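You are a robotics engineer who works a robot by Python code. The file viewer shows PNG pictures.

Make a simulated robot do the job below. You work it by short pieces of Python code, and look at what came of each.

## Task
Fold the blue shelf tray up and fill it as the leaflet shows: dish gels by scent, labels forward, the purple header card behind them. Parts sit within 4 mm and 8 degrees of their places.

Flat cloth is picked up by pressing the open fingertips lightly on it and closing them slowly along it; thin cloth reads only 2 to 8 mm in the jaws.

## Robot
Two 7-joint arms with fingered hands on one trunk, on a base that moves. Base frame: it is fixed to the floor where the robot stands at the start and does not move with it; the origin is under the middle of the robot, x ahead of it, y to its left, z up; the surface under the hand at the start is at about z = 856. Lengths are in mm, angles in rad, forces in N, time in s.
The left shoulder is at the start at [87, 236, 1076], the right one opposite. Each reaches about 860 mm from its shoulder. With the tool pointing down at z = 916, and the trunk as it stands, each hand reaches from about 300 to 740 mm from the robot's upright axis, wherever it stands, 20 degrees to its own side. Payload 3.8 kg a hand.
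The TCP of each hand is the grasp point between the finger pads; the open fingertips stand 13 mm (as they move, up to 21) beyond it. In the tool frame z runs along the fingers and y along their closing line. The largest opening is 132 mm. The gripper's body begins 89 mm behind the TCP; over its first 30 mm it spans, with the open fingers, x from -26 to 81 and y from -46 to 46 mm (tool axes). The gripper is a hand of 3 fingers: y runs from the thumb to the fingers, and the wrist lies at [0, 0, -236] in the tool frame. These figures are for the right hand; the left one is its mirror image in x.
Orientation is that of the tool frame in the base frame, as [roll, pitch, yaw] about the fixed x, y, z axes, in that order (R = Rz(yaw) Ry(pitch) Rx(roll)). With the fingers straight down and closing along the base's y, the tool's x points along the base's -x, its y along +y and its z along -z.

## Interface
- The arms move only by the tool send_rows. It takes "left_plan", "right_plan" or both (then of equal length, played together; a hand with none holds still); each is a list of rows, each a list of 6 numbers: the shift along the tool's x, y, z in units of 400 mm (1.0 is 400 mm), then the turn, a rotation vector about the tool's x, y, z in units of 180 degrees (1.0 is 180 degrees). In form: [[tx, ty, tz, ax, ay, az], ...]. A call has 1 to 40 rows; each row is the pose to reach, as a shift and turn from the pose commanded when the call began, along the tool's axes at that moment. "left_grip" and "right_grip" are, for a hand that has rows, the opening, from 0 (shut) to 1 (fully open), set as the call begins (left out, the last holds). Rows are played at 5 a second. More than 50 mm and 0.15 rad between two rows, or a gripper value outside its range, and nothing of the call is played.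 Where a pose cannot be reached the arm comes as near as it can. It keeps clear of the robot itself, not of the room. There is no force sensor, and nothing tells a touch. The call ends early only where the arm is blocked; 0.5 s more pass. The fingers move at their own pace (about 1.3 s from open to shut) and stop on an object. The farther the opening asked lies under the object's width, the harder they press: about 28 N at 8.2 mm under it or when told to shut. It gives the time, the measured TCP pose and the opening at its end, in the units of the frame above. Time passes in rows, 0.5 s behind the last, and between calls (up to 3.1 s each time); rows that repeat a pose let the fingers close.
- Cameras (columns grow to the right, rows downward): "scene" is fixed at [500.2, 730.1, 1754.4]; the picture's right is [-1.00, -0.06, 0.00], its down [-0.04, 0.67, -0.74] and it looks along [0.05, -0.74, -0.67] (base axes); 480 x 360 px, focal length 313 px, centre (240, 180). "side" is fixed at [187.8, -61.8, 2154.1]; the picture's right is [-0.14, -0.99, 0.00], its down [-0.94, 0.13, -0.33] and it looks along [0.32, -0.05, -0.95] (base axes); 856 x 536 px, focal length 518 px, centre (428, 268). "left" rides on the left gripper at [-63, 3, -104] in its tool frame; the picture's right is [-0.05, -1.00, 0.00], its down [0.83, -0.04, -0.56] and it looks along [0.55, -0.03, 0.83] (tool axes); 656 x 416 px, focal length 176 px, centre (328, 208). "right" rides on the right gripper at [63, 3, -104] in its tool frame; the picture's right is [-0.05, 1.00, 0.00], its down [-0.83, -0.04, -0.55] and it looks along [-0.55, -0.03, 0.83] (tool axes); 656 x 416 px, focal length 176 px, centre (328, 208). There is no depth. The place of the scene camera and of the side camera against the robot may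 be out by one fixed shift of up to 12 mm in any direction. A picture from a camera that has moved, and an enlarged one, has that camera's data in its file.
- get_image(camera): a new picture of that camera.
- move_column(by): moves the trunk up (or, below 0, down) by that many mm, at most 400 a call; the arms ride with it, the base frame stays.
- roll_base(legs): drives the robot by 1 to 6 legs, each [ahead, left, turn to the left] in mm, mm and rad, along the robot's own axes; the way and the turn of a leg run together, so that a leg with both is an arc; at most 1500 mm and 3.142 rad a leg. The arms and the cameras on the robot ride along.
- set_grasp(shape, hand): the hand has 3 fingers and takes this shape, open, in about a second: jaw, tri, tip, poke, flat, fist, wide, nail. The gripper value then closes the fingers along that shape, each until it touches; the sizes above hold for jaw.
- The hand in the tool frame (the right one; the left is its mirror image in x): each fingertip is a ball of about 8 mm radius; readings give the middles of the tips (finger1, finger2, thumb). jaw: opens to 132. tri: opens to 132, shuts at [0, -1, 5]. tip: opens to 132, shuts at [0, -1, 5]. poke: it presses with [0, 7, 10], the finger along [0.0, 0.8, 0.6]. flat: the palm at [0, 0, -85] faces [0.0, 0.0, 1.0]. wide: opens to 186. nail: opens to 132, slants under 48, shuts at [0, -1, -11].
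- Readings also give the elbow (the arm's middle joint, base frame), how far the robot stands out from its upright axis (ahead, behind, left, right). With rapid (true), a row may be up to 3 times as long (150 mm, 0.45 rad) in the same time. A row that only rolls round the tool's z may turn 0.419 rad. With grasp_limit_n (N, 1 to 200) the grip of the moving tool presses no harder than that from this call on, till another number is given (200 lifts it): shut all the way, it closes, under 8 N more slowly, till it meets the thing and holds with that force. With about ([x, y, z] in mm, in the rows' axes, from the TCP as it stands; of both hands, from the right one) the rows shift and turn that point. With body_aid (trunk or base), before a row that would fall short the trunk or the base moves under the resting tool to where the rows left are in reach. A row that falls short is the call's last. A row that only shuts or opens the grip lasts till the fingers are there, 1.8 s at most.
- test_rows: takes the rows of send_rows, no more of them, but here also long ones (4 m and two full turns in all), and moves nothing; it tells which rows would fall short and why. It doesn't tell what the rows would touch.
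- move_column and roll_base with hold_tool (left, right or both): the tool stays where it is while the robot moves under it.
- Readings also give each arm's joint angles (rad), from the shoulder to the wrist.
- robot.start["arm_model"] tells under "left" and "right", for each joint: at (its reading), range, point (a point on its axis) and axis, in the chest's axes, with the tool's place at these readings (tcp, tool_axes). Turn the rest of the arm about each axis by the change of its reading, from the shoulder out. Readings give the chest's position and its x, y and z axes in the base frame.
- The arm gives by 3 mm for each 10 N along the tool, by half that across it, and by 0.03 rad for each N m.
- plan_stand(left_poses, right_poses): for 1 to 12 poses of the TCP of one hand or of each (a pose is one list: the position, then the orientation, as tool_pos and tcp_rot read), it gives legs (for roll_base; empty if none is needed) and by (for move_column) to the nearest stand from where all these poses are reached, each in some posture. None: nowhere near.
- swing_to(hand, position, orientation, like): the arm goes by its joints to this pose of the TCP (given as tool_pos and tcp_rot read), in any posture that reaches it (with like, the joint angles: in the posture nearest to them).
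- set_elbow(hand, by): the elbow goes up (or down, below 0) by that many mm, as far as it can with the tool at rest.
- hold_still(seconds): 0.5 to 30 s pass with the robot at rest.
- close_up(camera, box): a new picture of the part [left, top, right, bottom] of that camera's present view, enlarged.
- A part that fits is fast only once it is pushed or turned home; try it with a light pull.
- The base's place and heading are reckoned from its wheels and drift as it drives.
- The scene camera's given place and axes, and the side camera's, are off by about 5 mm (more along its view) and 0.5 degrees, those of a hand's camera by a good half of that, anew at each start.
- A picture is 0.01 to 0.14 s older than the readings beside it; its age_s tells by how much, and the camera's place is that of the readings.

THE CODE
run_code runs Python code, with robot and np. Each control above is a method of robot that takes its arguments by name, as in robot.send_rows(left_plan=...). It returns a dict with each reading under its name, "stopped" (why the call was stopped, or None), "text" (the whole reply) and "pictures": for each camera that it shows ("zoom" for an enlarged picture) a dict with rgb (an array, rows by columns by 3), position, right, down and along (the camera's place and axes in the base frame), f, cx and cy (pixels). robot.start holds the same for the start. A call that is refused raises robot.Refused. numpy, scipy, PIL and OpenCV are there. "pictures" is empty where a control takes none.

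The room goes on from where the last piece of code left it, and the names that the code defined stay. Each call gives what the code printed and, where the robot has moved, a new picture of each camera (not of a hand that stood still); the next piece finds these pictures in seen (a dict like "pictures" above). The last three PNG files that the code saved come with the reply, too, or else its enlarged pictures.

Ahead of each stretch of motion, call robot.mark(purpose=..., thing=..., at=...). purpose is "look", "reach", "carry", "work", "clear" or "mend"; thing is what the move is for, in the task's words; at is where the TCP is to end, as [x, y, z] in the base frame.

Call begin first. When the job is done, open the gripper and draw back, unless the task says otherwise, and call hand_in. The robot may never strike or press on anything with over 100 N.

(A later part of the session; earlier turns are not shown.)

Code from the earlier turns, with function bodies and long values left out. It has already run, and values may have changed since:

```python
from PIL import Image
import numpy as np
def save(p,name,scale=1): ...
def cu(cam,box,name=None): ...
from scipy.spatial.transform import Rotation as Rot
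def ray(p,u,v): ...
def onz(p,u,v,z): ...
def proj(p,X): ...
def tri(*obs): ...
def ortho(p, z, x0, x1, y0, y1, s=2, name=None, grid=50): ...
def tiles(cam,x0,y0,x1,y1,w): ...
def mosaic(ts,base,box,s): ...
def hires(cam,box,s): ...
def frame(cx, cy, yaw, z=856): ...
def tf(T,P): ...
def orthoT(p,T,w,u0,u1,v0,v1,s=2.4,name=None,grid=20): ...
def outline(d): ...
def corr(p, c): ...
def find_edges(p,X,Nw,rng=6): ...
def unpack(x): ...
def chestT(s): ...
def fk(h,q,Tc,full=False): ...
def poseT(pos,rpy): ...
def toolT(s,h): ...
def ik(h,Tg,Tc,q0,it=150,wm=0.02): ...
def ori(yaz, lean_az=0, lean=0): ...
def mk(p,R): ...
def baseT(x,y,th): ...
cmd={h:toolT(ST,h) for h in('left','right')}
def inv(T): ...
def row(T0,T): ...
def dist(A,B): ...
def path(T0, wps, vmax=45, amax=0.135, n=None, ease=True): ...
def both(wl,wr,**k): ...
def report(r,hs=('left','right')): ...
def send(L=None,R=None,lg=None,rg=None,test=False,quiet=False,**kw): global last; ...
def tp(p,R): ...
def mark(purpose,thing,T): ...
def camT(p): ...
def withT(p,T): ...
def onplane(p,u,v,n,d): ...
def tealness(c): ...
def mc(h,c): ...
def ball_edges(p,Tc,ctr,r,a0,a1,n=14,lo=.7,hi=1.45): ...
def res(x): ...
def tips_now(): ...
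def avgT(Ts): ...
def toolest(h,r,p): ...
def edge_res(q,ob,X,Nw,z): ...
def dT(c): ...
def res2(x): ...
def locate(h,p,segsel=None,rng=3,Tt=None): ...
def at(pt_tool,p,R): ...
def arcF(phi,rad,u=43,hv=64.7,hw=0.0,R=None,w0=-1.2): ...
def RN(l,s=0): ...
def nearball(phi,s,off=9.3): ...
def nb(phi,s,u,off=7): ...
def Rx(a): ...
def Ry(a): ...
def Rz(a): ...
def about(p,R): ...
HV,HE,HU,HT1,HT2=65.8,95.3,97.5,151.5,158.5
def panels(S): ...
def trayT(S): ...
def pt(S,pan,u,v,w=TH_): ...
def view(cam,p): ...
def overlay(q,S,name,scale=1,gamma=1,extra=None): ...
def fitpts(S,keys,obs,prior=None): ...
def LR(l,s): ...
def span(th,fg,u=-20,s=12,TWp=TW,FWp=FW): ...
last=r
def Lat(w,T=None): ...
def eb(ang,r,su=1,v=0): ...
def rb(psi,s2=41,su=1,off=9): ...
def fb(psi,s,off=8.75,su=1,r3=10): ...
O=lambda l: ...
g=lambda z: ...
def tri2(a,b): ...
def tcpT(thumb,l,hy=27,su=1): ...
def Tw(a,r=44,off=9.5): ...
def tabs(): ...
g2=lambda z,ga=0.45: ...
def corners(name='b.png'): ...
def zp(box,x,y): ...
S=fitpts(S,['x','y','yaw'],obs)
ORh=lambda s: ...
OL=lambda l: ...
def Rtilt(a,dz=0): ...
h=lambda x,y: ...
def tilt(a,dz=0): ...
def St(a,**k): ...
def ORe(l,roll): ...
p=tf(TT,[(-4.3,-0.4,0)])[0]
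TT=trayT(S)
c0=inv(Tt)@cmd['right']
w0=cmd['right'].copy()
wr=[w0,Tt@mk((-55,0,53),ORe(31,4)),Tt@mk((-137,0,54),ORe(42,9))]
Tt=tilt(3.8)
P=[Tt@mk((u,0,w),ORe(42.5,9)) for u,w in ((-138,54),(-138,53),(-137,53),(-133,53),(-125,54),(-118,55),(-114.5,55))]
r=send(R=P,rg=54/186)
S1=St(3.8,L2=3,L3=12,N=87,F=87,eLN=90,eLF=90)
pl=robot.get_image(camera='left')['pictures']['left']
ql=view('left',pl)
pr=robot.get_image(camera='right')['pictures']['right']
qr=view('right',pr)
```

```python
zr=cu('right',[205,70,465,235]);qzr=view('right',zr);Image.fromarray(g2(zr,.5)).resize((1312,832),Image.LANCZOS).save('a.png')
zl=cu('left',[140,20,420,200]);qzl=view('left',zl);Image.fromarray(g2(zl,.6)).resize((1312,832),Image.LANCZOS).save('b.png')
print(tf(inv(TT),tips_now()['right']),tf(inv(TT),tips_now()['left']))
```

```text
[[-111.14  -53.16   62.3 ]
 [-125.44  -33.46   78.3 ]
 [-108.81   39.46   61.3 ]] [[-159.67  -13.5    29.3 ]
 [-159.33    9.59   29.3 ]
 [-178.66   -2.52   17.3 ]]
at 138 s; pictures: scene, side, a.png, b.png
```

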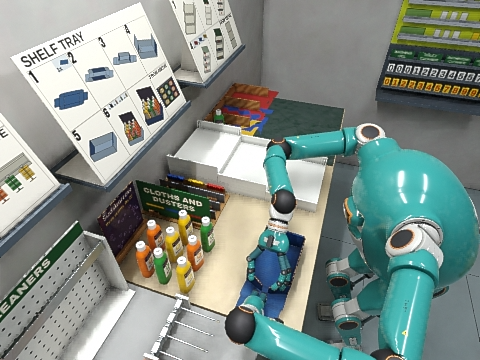

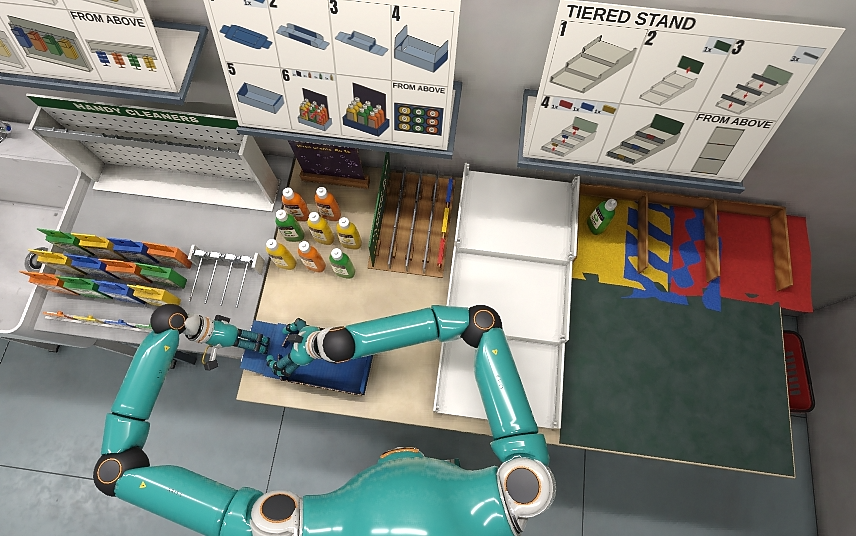

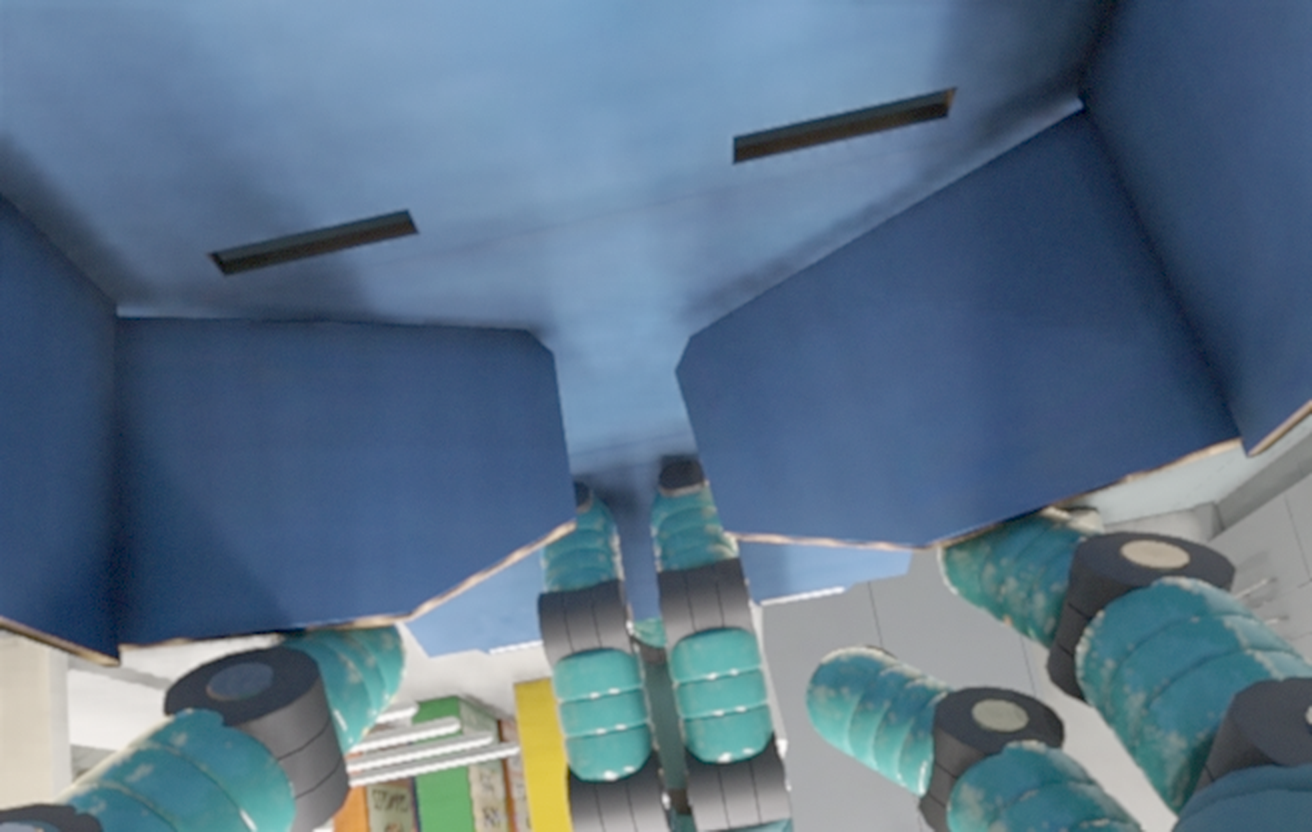

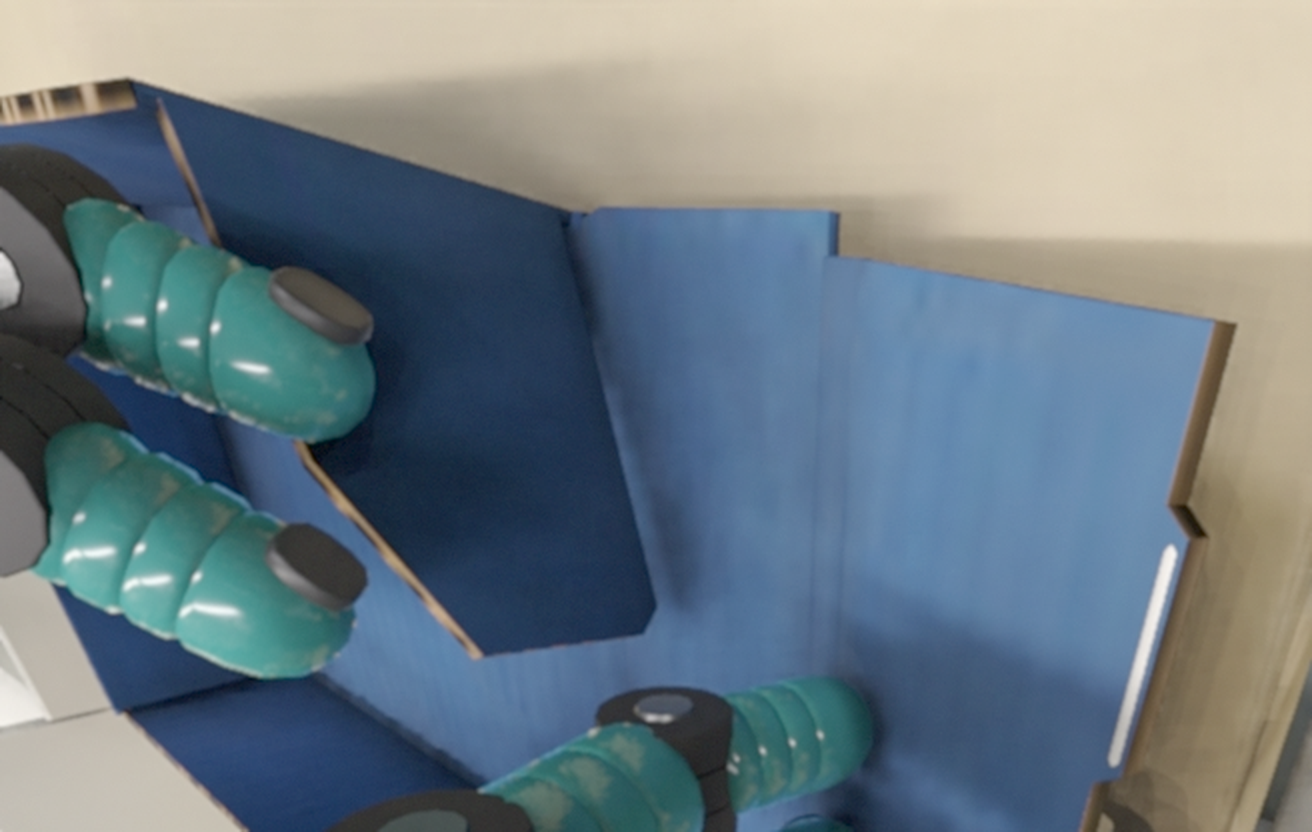

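```python
obs=[(qzr,'base',(-89.4,48.3),h(208,255)),(qzr,'base',(-89.4,20.8),h(408,209)),(qzr,'base',(-89.4,-20.8),h(733,137)),(qzr,'base',(-89.4,-48.3),h(956,87)),
(qzr,'eLF',(-156.4,72.6),h(555,352)),(qzr,'eLF',(-156.4,100.6),h(574,517)),(qzr,'eLF',(-131.5,114.1),h(408,613)),(qzr,'F',(-95.5,118.4),h(119,660)),
(qzr,'eLN',(-156.4,-72.6),h(675,370)),(qzr,'eLN',(-156.4,-100.6),h(724,531)),(qzr,'eLN',(-131.5,-114.1),h(922,544)),(qzr,'N',(-95.5,-118.4),h(1246,452)),
(qzl,'L1',(-HT1,-67),h(832,212)),(qzl,'L3',(-209.2,-59.8),h(1216,322)),(qzl,'eLN',(-156.4,-100.6,0),h(484,654)),(qzl,'eLN',(-156.4,-72.6,0),h(643,632)),(qzl,'N',(-95.5,-118.4,0),h(130,80)),
(ql,'L3',(-209.2,59.8),h(698,572))]
S1=St(2.5,L1=3,L2=3,L3=12,N=85,F=85,eLN=70,eLF=78)
S1=fitpts(S1,['x','y','z','yaw','ry','rx','N','F','eLN','eLF','L1','L3'],obs,prior={'ry':1,'L3':5})
T1=inv(TT)@trayT(S1);pn=panels(S1)
print('tip',tf(T1@pn['L3'][0],[(-209.2,0,0)]),'right edge',tf(T1,[(98,0,0)]),'left crease',tf(T1,[(-97.5,0,0)]))
for k,sv in(('eLN',-1),('eLF',1)):print(k,tf(T1@pn[k][0],[(-95.3,sv*116.5,0),(-131.5,sv*114.1,0),(-156.4,sv*100.6,0),(-152,sv*68.3,0)]).round(1).tolist())
```

```text
{'x': 414.57, 'y': 148.08, 'yaw': -18.83, 'N': 84.45, 'F': 89.37, 'R1': 90, 'eRF': 90, 'eRN': 90, 'R2': 90, 'R3': 90, 'z': 855.45, 'ry': 2.74, 'eLN': 66.35, 'eLF': 70.17, 'L1': 2.95, 'L2': 3, 'L3': 14.1, 'rx': -0.06} res [0.4 0.3 0.3 0.2 0.6 0.1 0.2 0.5 0.4 0.2 0.2 0.5 0.2 0.2 0.5 0.3 0.2 0.5]
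tip [[-202.15   -1.46   35.53]] right edge [[100.64 -12.23   0.07]] left crease [[-94.51  -5.31   9.41]]
eLN [[-93.2, -76.4, 60.7], [-106.5, -42.7, 62.2], [-116.1, -18.3, 51.4], [-116.0, -19.3, 18.8]]
eLF [[-88.3, 61.2, 60.8], [-101.9, 27.6, 59.4], [-111.8, 4.4, 46.6], [-111.7, 8.1, 14.2]]
at 138 s; pictures: none, as the robot has not moved
```

```python
Tn=trayT(S1);pe=tf(Tn,[(98.8,0,0)])[0]
ya=np.radians(S1['yaw']);uu=np.array([np.sin(ya),-np.cos(ya)])
S.update(x=round(pe[0]-98.8*uu[0],2),y=round(pe[1]-98.8*uu[1],2),yaw=S1['yaw']);TT=trayT(S)
print(S,(inv(TT)@cmd['right'])[:3,3],(inv(TT)@cmd['left'])[:3,3])
P=[tp((u,v,w),ORe(l,9)) for u,v,w,l in ((-111,4,66,46),(-109,3.5,61.5,45.5),(-108.5,3,57,45),(-108.5,3,54.5,45))]
r=send(R=P);report(r,['left'])
S1=dict(S);S1.update(L1=10,L2=3,L3=12,N=87,F=89,eLN=90,eLF=90)
zr=cu('right',[205,70,465,235]);qzr=view('right',zr);overlay(qzr,S1,'a.png',scale=2,gamma=0.5)
zl=cu('left',[140,20,420,200]);qzl=view('left',zl);overlay(qzl,S1,'b.png',scale=2,gamma=0.6)
```

```text
{'x': np.float64(414.6), 'y': np.float64(148.19), 'yaw': -18.83, 'N': 91.7, 'F': 91.6, 'R1': 90, 'eRF': 90, 'eRN': 90, 'R2': 90, 'R3': 90, 'z': 850.7, 'ry': 0, 'eLN': 42, 'eLF': 48} [-113.32    4.75   69.02] [-175.16    0.56   26.96]
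right tray pos [-108.3    4.2   54. ] meas-cmd [ 0.2  1.2 -0.5] rot err [ 0.1 -0.2  0. ] gap 57.4 tips [[12.5, 40.9, 5.3], [-11.4, 35.0, 6.9], [-0.7, -35.9, 4.8]] q [ 1.89  0.4  -1.2   1.71  1.07 -0.98 -0.86]
t 139.2 stopped None chest [39.4, 0.1, 1078.0]
left tray pos [-174.5    0.5   25.6] meas-cmd [ 0.6 -0.1 -1.4] rot err [ 0.1 -0.1 -0.1] gap 7.6 tips [[-11.7, 11.5, 4.2], [12.2, 11.1, 4.3], [-0.5, -9.5, 3.8]] q [ 1.22  1.52 -0.72  1.58 -0.94  1.5   1.63]
t 139.2 stopped None chest [39.4, 0.1, 1078.0]
at 139 s; pictures: scene, right, side, a.png, b.png
```

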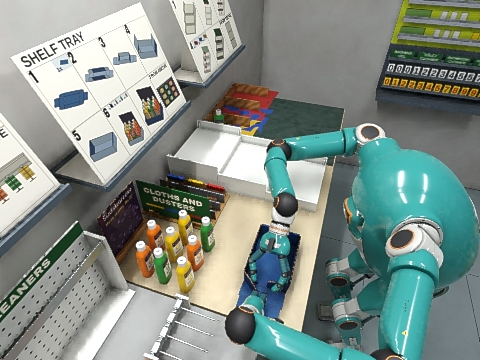

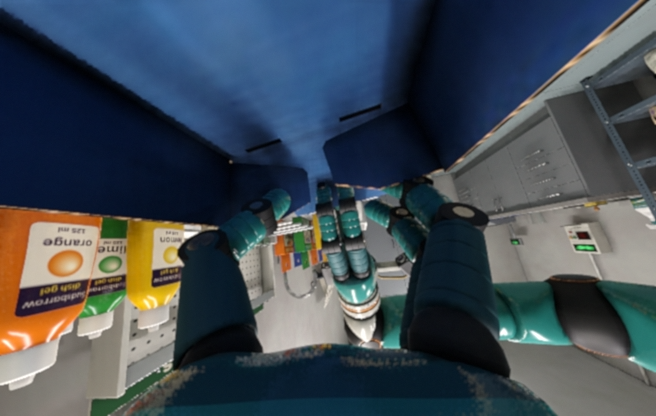

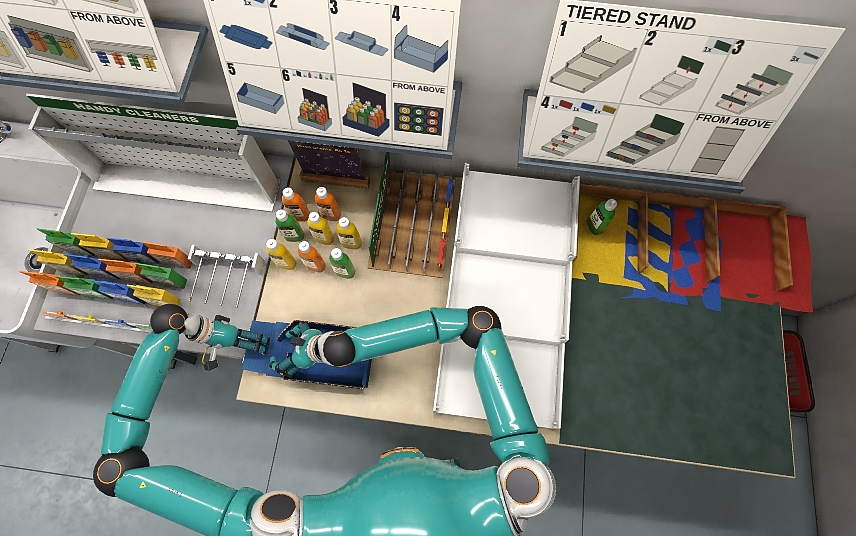

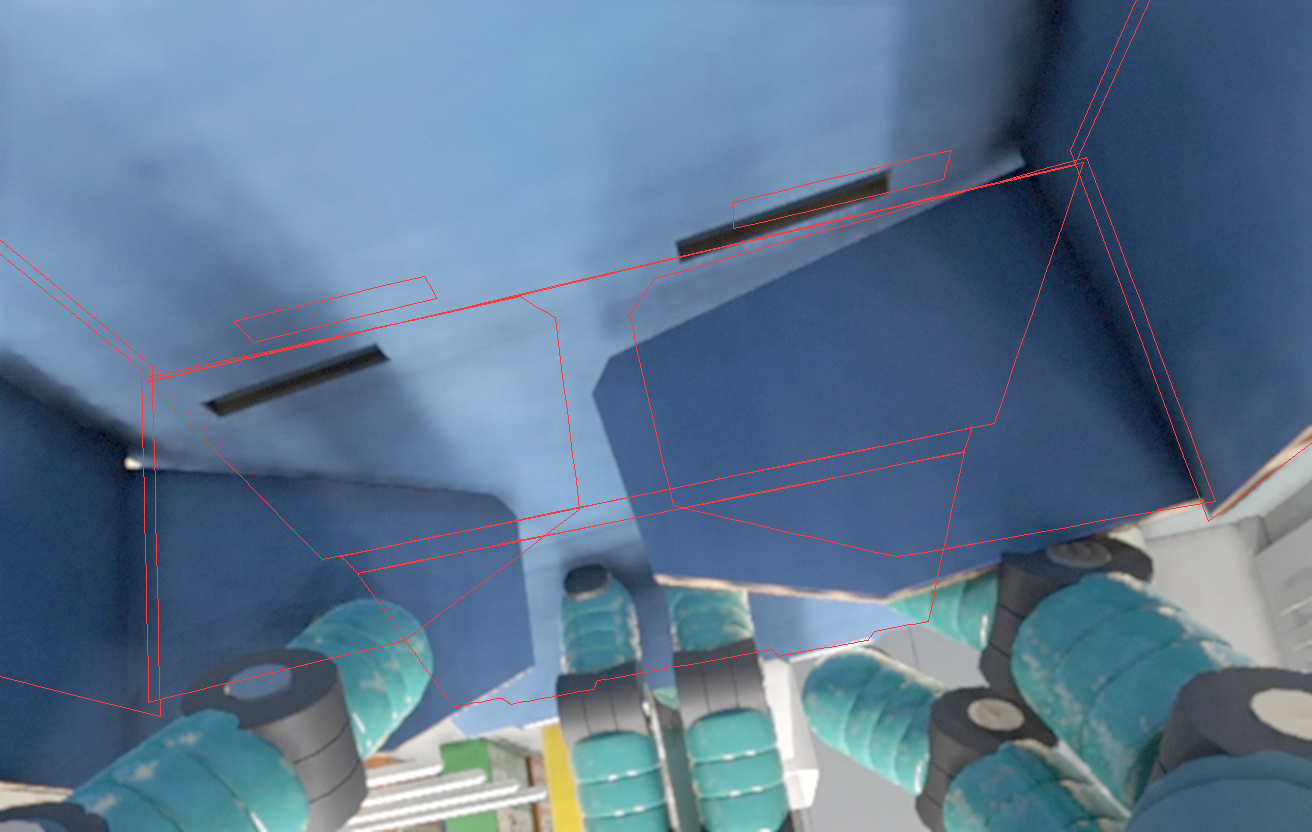

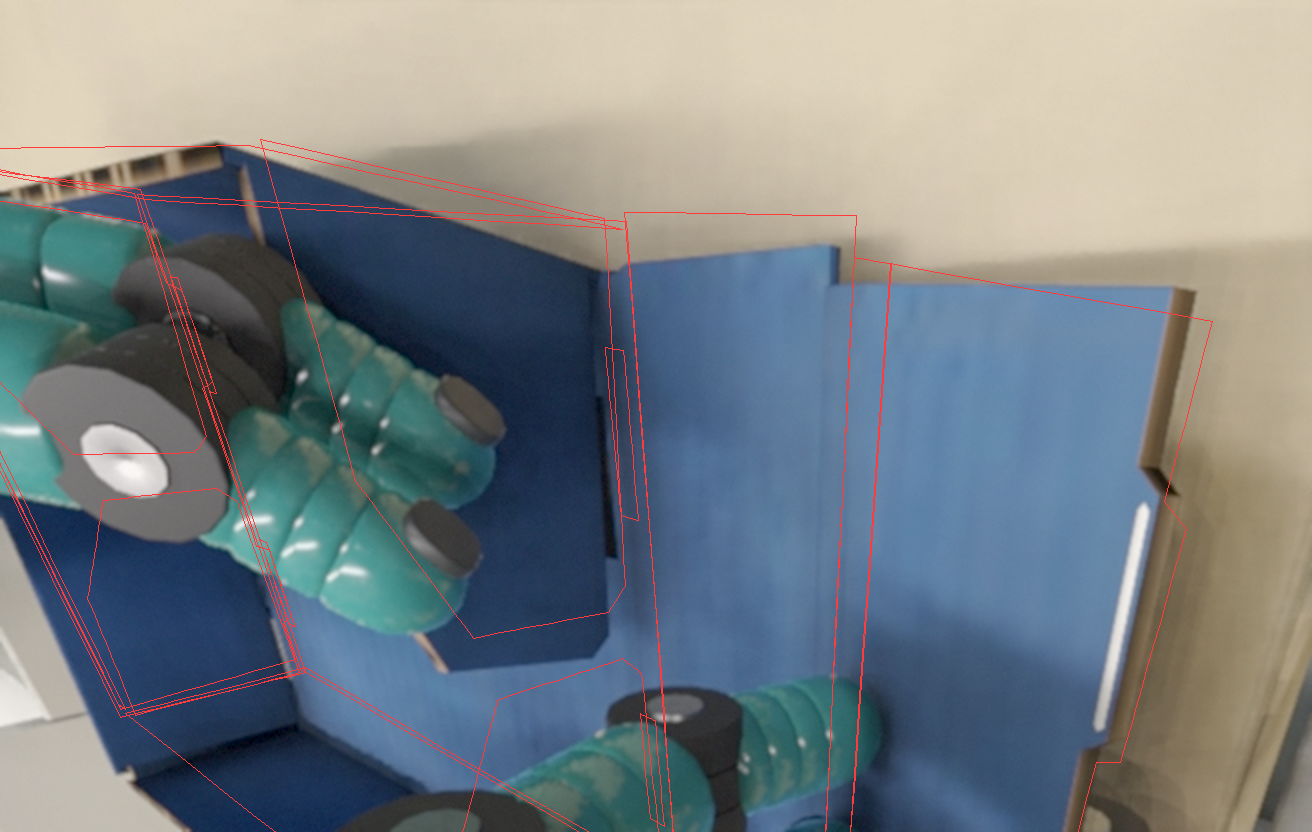

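```python
obs=[(qzr,'base',(-89.4,48.3),h(201,403)),(qzr,'base',(-89.4,20.8),h(378,344)),(qzr,'base',(-89.4,-20.8),h(676,242)),(qzr,'base',(-89.4,-48.3),h(890,168)),
(qzr,'eLF',(-156.4,72.6),h(519,520)),(qzr,'eLF',(-156.4,100.6),h(534,665)),(qzr,'eLF',(-152,68.3),h(493,493)),
(qzr,'eLN',(-156.4,-72.6),h(593,394)),(qzr,'eLN',(-156.4,-100.6),h(653,574)),(qzr,'eLN',(-131.5,-114.1),h(882,595)),(qzr,'N',(-95.5,-118.4),h(1209,516)),
(qzl,'L1',(-HT1,-67),h(833,245)),(qzl,'L3',(-209.2,-59.8),h(1173,288)),(qzl,'eLN',(-156.4,-100.6,0),h(447,670)),(qzl,'eLN',(-156.4,-72.6,0),h(595,657)),(qzl,'N',(-95.5,-118.4,0),h(218,144)),
(qzl,'F',(95.5,118.4),h(128,782))]
S1=St(2.5,L1=3,L2=3,L3=12,N=85,F=85,eLN=88,eLF=48)
S1=fitpts(S1,['x','y','z','yaw','ry','rx','N','F','eLN','eLF','L1','L3'],obs,prior={'ry':1,'L3':5,'F':3})
T1=inv(TT)@trayT(S1);pn=panels(S1)
print('tip',tf(T1@pn['L3'][0],[(-209.2,0,0)]),'right edge',tf(T1,[(98,0,0)]),'left crease',tf(T1,[(-97.5,0,0)]))
for k,sv in(('eLN',-1),('eLF',1)):print(k,tf(T1@pn[k][0],[(-95.3,sv*116.5,0),(-131.5,sv*114.1,0),(-156.4,sv*100.6,0),(-152,sv*68.3,0)]).round(1).tolist())
tn=tips_now();print(tf(inv(trayT(S1)),tn['right']),tf(inv(trayT(S1)),tn['left']))
overlay(qzr,S1,'a.png',scale=2,gamma=0.5)
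z=cu('scene',[225,215,320,335]);overlay(view('scene',z),S1,'b.png',scale=2.5)
```

```text
{'x': 428.25, 'y': 144.28, 'yaw': -14.93, 'N': 84.76, 'F': 86.12, 'R1': 90, 'eRF': 90, 'eRN': 90, 'R2': 90, 'R3': 90, 'z': 855.34, 'ry': 0.73, 'eLN': 87.15, 'eLF': 52.28, 'L1': 7.48, 'L2': 3, 'L3': 13.64, 'rx': 3.77} res [0.4 0.2 0.1 0.4 0.5 0.7 0.3 0.8 0.8 0.6 0.2 0.7 0.3 0.6 0.3 0.7 0.4]
tip [[-204.27   -1.79   36.28]] right edge [[97.05 20.93  3.39]] left crease [[-97.97   7.47   5.88]]
eLN [[-91.0, -65.9, 52.5], [-95.2, -30.0, 55.8], [-98.4, -3.5, 46.4], [-98.7, -2.8, 13.8]]
eLF [[-100.3, 73.7, 61.8], [-120.5, 43.6, 59.7], [-134.5, 22.9, 46.4], [-132.5, 26.4, 14.1]]
[[-111.08  -43.45   43.2 ]
 [-126.48  -31.98   58.29]
 [-104.73   33.75   40.2 ]] [[-163.98  -12.23   23.43]
 [-163.12   11.74   21.86]
 [-180.5    -0.94   10.45]]
at 139 s; pictures: scene, side, a.png, b.png
```

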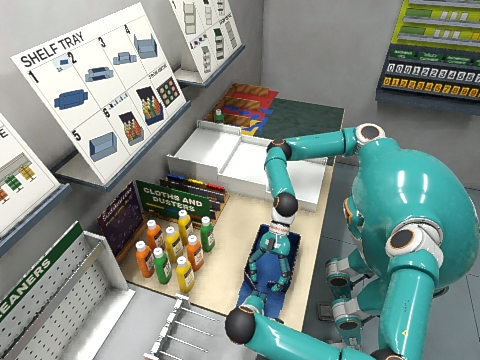

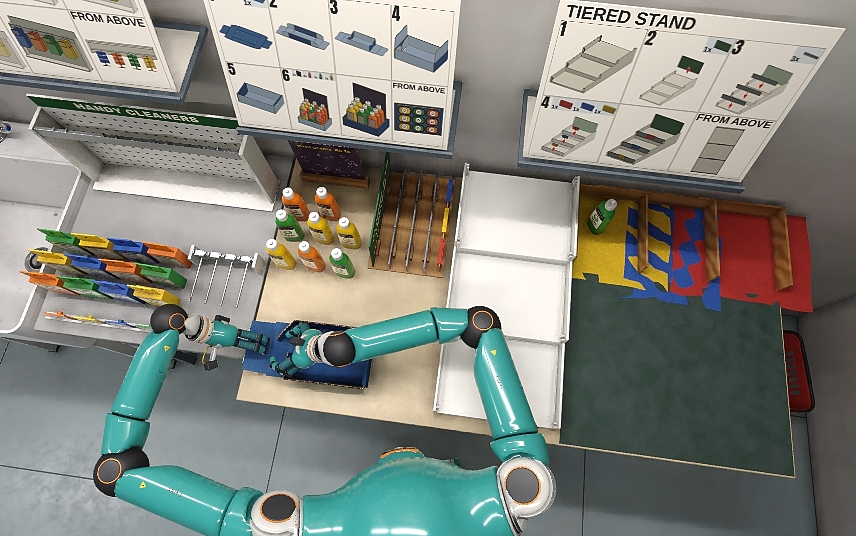

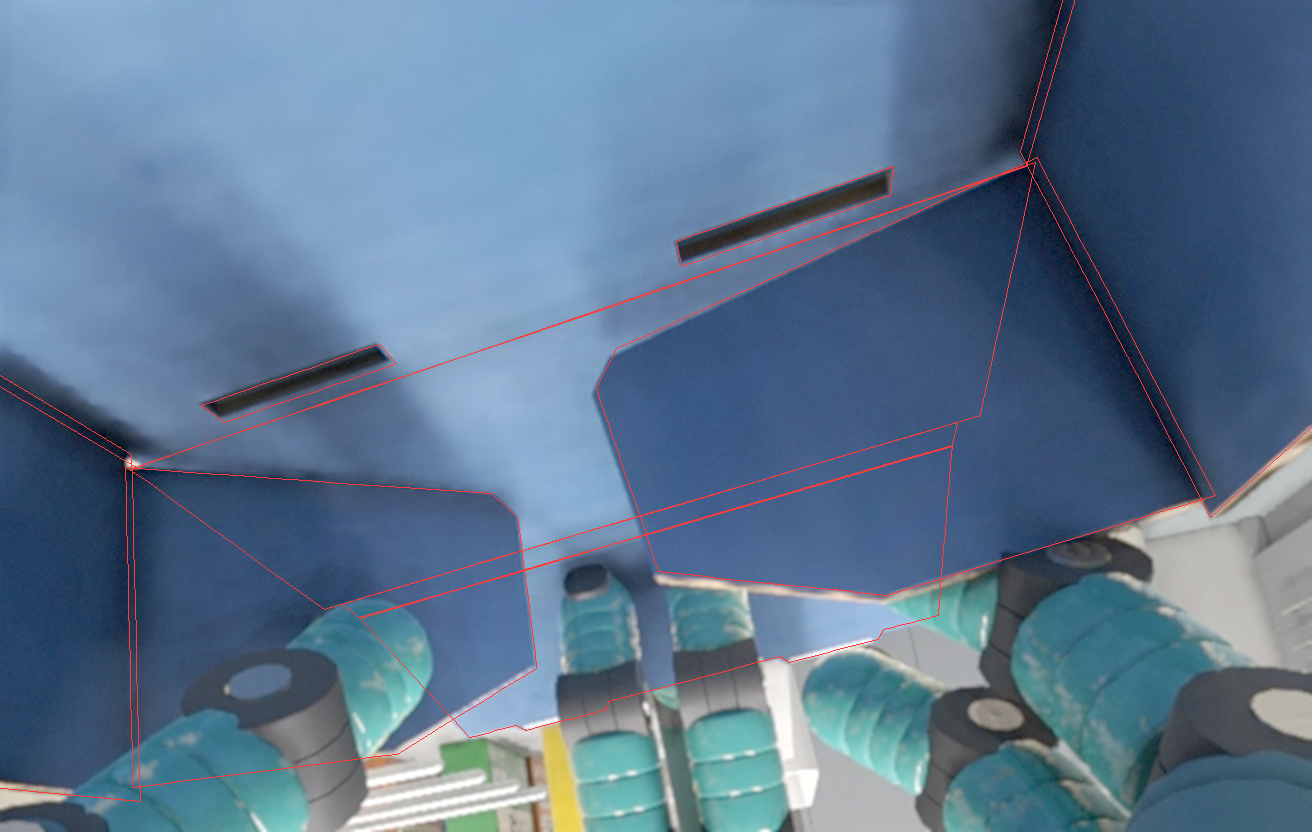

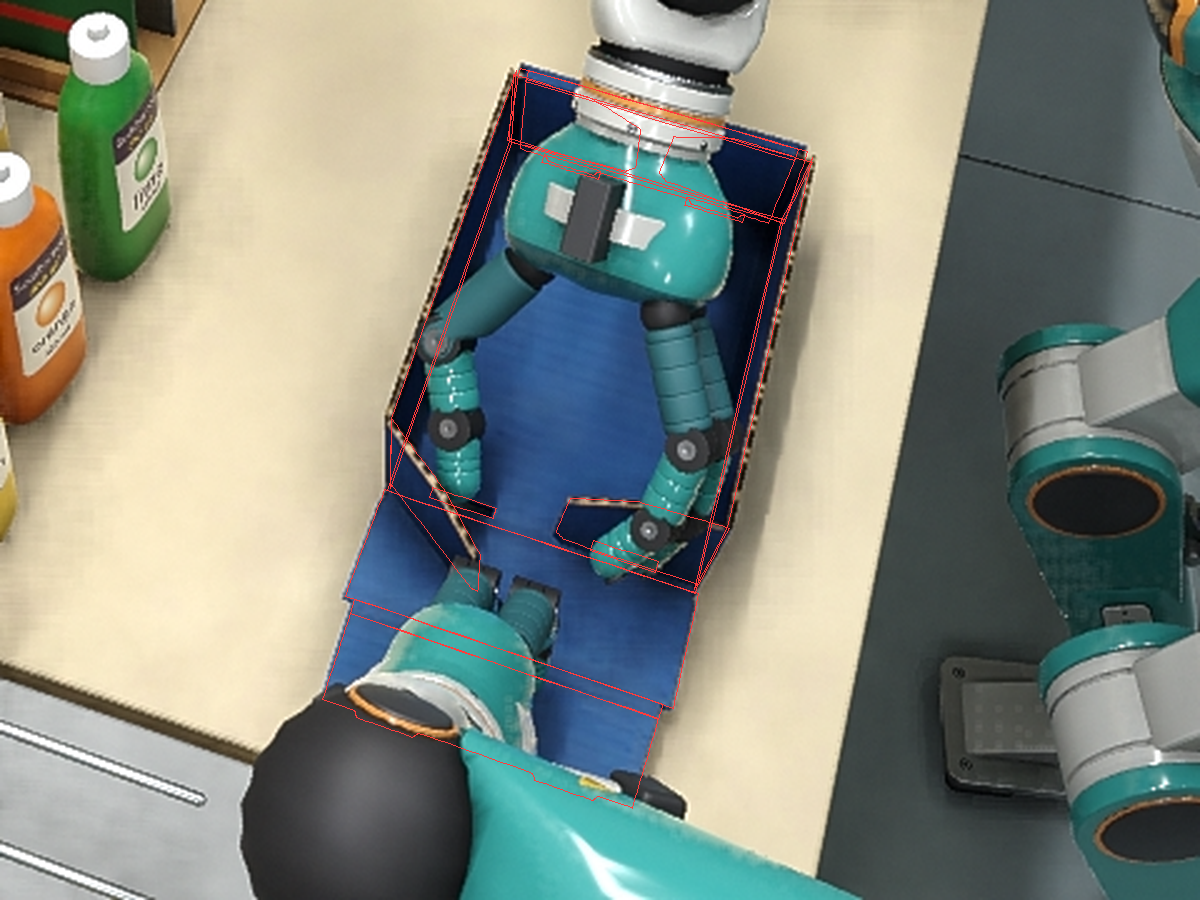

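```python
R0=inv(TT)@cmd['right']
th0=tf(R0,[(-0.7,-35.9,4.8)])[0];Cp=tf(R0,[(12.5,46,-8)])[0];print(th0,Cp,np.linalg.norm(th0-Cp))
def swv(u,w):
    d0=th0-Cp;L_=np.linalg.norm(d0);d1=np.array([u-Cp[0],0,w-Cp[2]]);d1[1]=np.sqrt(L_**2-d1@d1)
    ax=np.cross(d0,d1);an=np.arctan2(np.linalg.norm(ax),d0@d1)
    return TT@about(Cp,Rot.from_rotvec(ax/np.linalg.norm(ax)*an).as_matrix())@R0
wps=[swv(-108,70),swv(-124,72),swv(-140,62),swv(-143,45)]
P=path(cmd['right'],wps,amax=0.135)
for T in P:
    Tq=inv(TT)@T;print(tf(Tq,[(-0.7,-35.9,4.8),(12.5,41,5),(-11.4,35,7),(81,-12,-89),(81,12,-89),(26,-46,-89),(0,-55,-48)]).round(0).tolist())
r=send(R=P,test=True)
```

```text
[-108.41   38.57   47.62] [-99.2  -44.39  56.52] 83.93860851836895
[[-108.0, 39.0, 55.0], [-108.0, -39.0, 49.0], [-125.0, -31.0, 64.0], [13.0, 1.0, 63.0], [10.0, -23.0, 64.0], [-22.0, 41.0, 101.0], [-68.0, 55.0, 91.0]]
[[-108.0, 38.0, 66.0], [-108.0, -38.0, 50.0], [-125.0, -32.0, 66.0], [13.0, 0.0, 68.0], [10.0, -24.0, 66.0], [-21.0, 34.0, 111.0], [-67.0, 50.0, 103.0]]
[[-112.0, 37.0, 71.0], [-107.0, -37.0, 49.0], [-125.0, -33.0, 66.0], [11.0, 7.0, 69.0], [10.0, -17.0, 65.0], [-25.0, 36.0, 115.0], [-72.0, 49.0, 108.0]]
[[-124.0, 34.0, 72.0], [-109.0, -39.0, 49.0], [-127.0, -37.0, 66.0], [2.0, 20.0, 70.0], [4.0, -3.0, 66.0], [-37.0, 44.0, 116.0], [-85.0, 50.0, 110.0]]
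[[-134.0, 31.0, 67.0], [-110.0, -41.0, 49.0], [-129.0, -40.0, 66.0], [-7.0, 32.0, 68.0], [-2.0, 8.0, 66.0], [-49.0, 53.0, 112.0], [-98.0, 54.0, 105.0]]
[[-140.0, 29.0, 60.0], [-110.0, -42.0, 48.0], [-128.0, -42.0, 65.0], [-14.0, 41.0, 63.0], [-8.0, 18.0, 63.0], [-60.0, 62.0, 105.0], [-108.0, 57.0, 96.0]]
[[-143.0, 27.0, 50.0], [-110.0, -44.0, 48.0], [-129.0, -42.0, 63.0], [-17.0, 44.0, 56.0], [-10.0, 21.0, 58.0], [-64.0, 68.0, 93.0], [-112.0, 61.0, 83.0]]
[[-143.0, 26.0, 45.0], [-109.0, -44.0, 47.0], [-129.0, -42.0, 62.0], [-18.0, 45.0, 52.0], [-10.0, 23.0, 56.0], [-66.0, 70.0, 87.0], [-114.0, 62.0, 77.0]]
every row is in reach
right fingertips at the last pose, as now bent (base frame): [[408.0, 266.0, 898.0], [416.0, 283.0, 914.0], [485.0, 273.0, 896.0]]
at 139 s; pictures: scene, side
```

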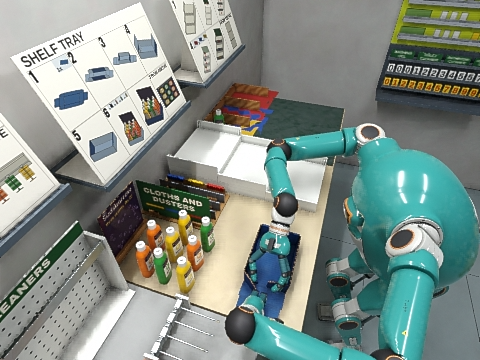

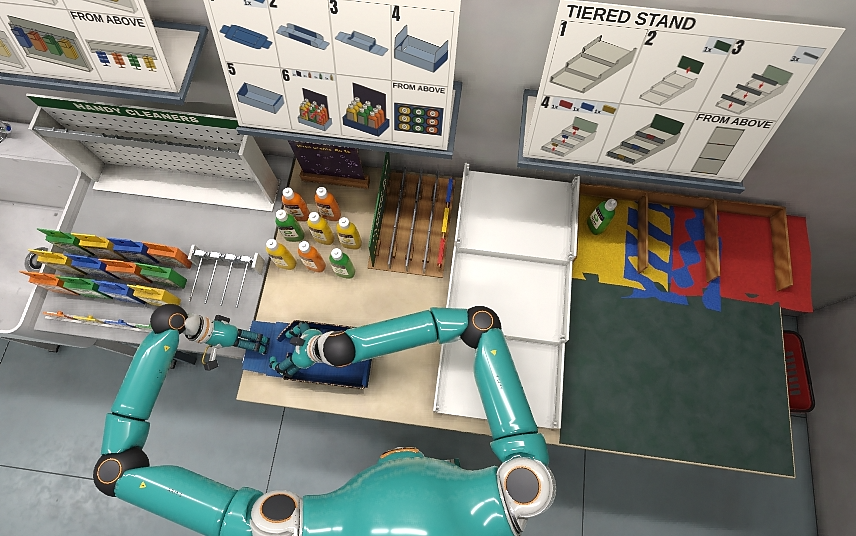

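```python
def sh(T,d): return TT@mk(d,np.eye(3))@inv(TT)@T
wps=[swv(-108,71),sh(swv(-124,74),(0,2,0)),sh(swv(-141,65),(0,4,0)),sh(swv(-143,46),(0,5,0))]
P=path(cmd['right'],wps,amax=0.135)
mark('mend','far left ear of the shelf tray',P[-1])
r=send(R=P)
pr=robot.get_image(camera='right')['pictures']['right'];qr=view('right',pr);overlay(qr,S1,'a.png',scale=2,gamma=0.6)
z=cu('scene',[235,255,305,325]);overlay(view('scene',z),S1,'b.png',scale=2.5)
```

```text
right tray pos [-127.6   -0.5   54.7] meas-cmd [ 0.2 -0.   0.9] rot err [0.3 0.4 0.1] gap 54.1 tips [[11.7, 34.5, 4.3], [-11.4, 35.0, 6.9], [-0.7, -35.9, 4.8]] q [ 1.9   0.37 -1.2   1.4   1.71 -0.84 -1.76]
t 141.5 stopped None chest [39.3, -0.0, 1078.5]
at 142 s; pictures: scene, right, left, side, a.png, b.png
```

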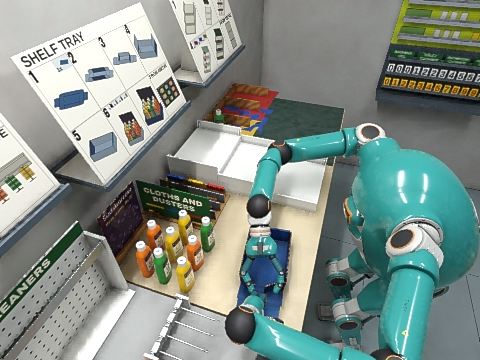

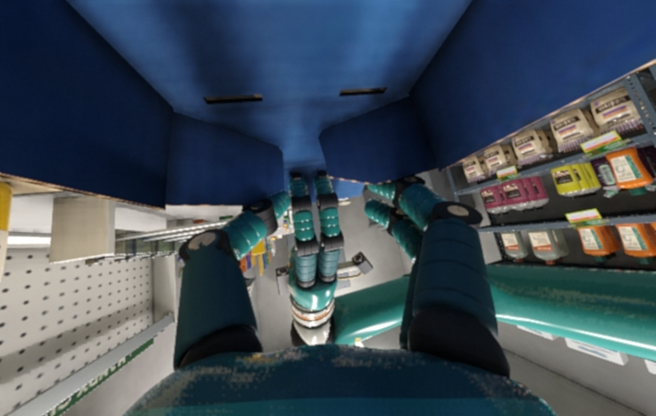

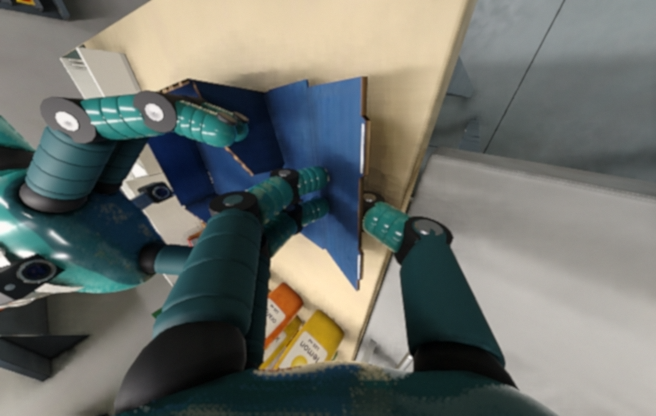

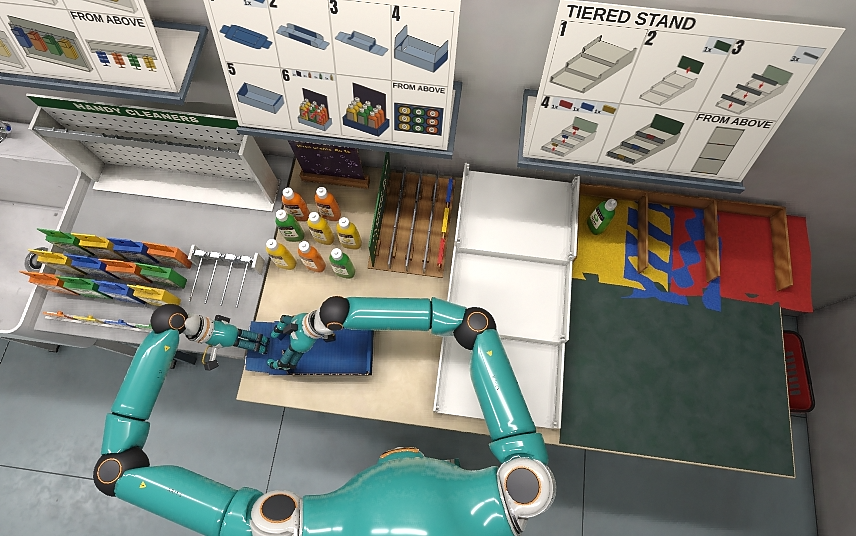

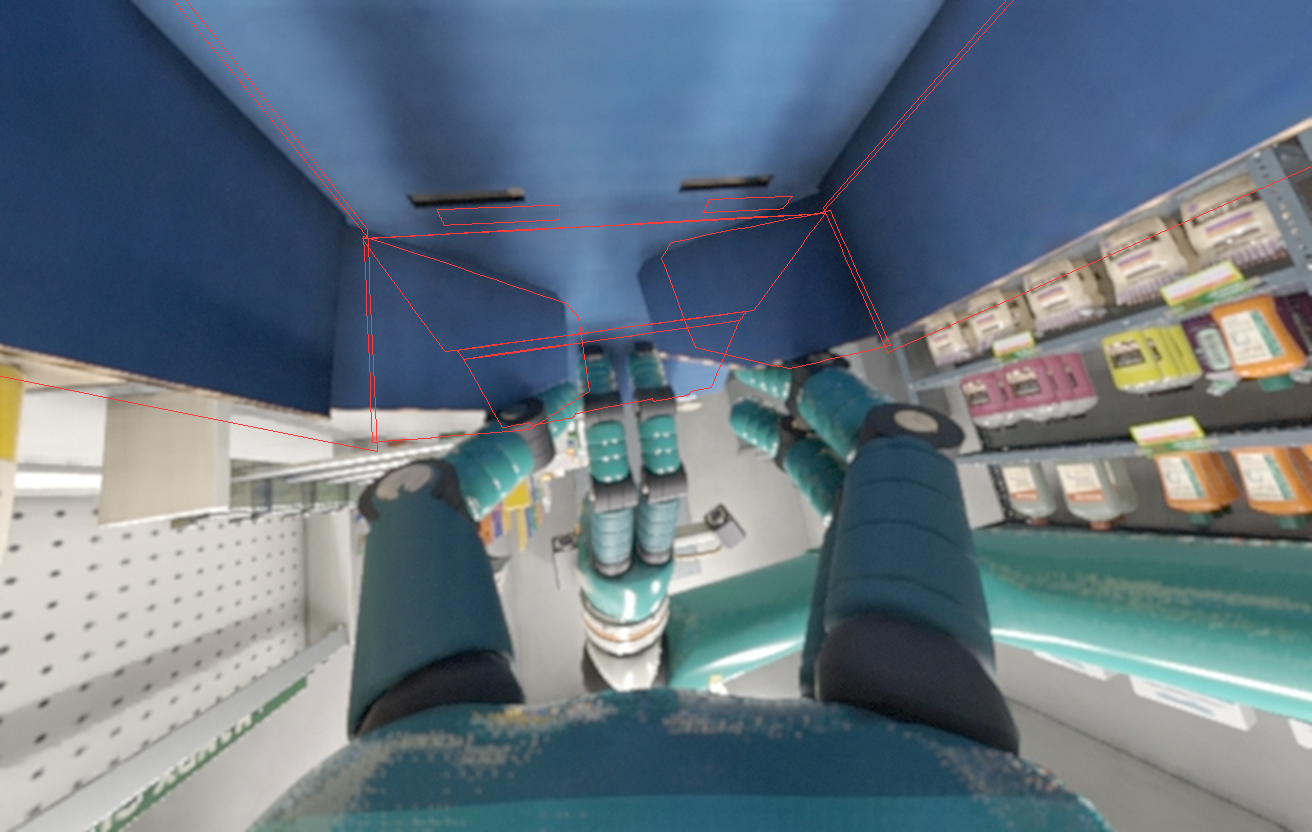

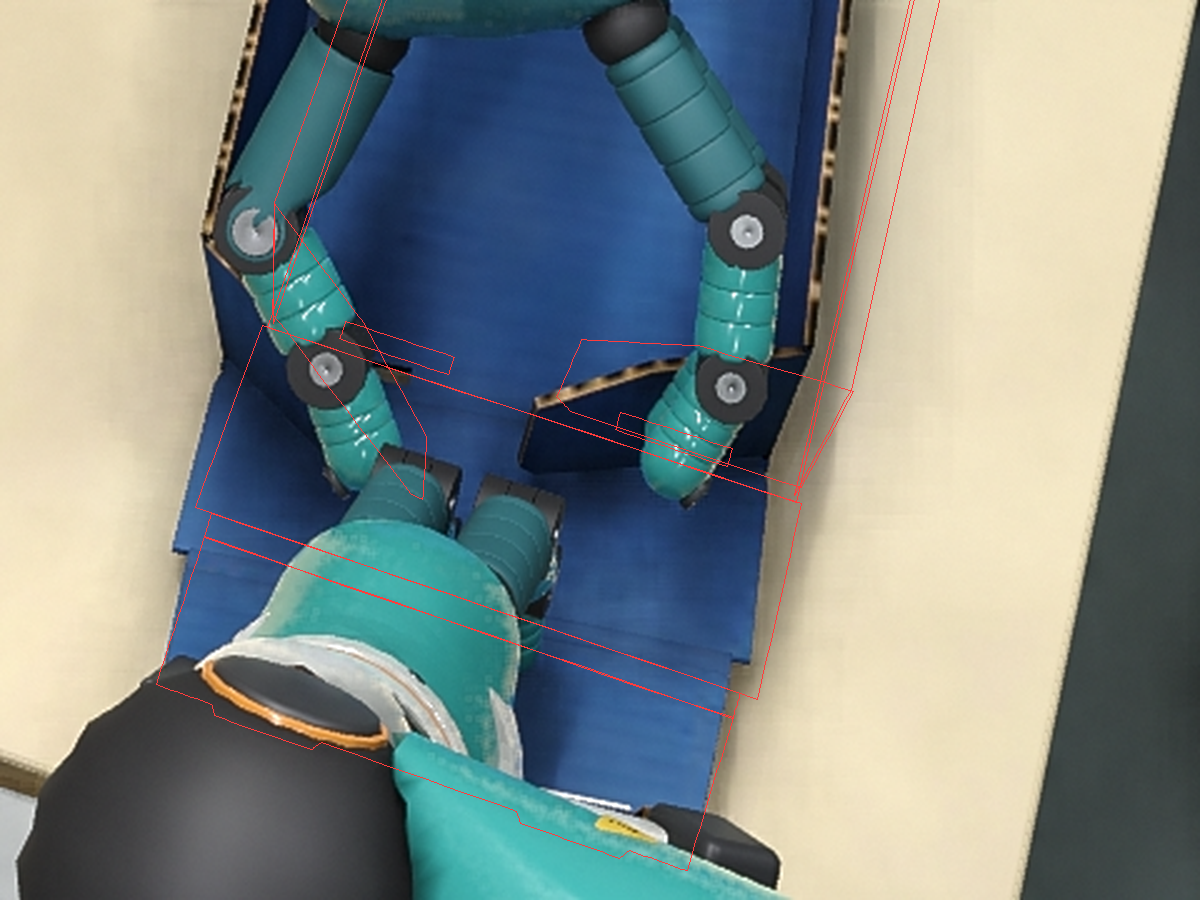

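```python
zr=cu('right',[155,70,465,235]);qzr=view('right',zr);Image.fromarray(g2(zr,.5)).resize((1312,832),Image.LANCZOS).save('a.png')
zl=cu('left',[150,60,450,300]);qzl=view('left',zl);Image.fromarray(g2(zl,.6)).resize((1312,832),Image.LANCZOS).save('b.png')
```

```text
at 142 s; pictures: a.png, b.png
```

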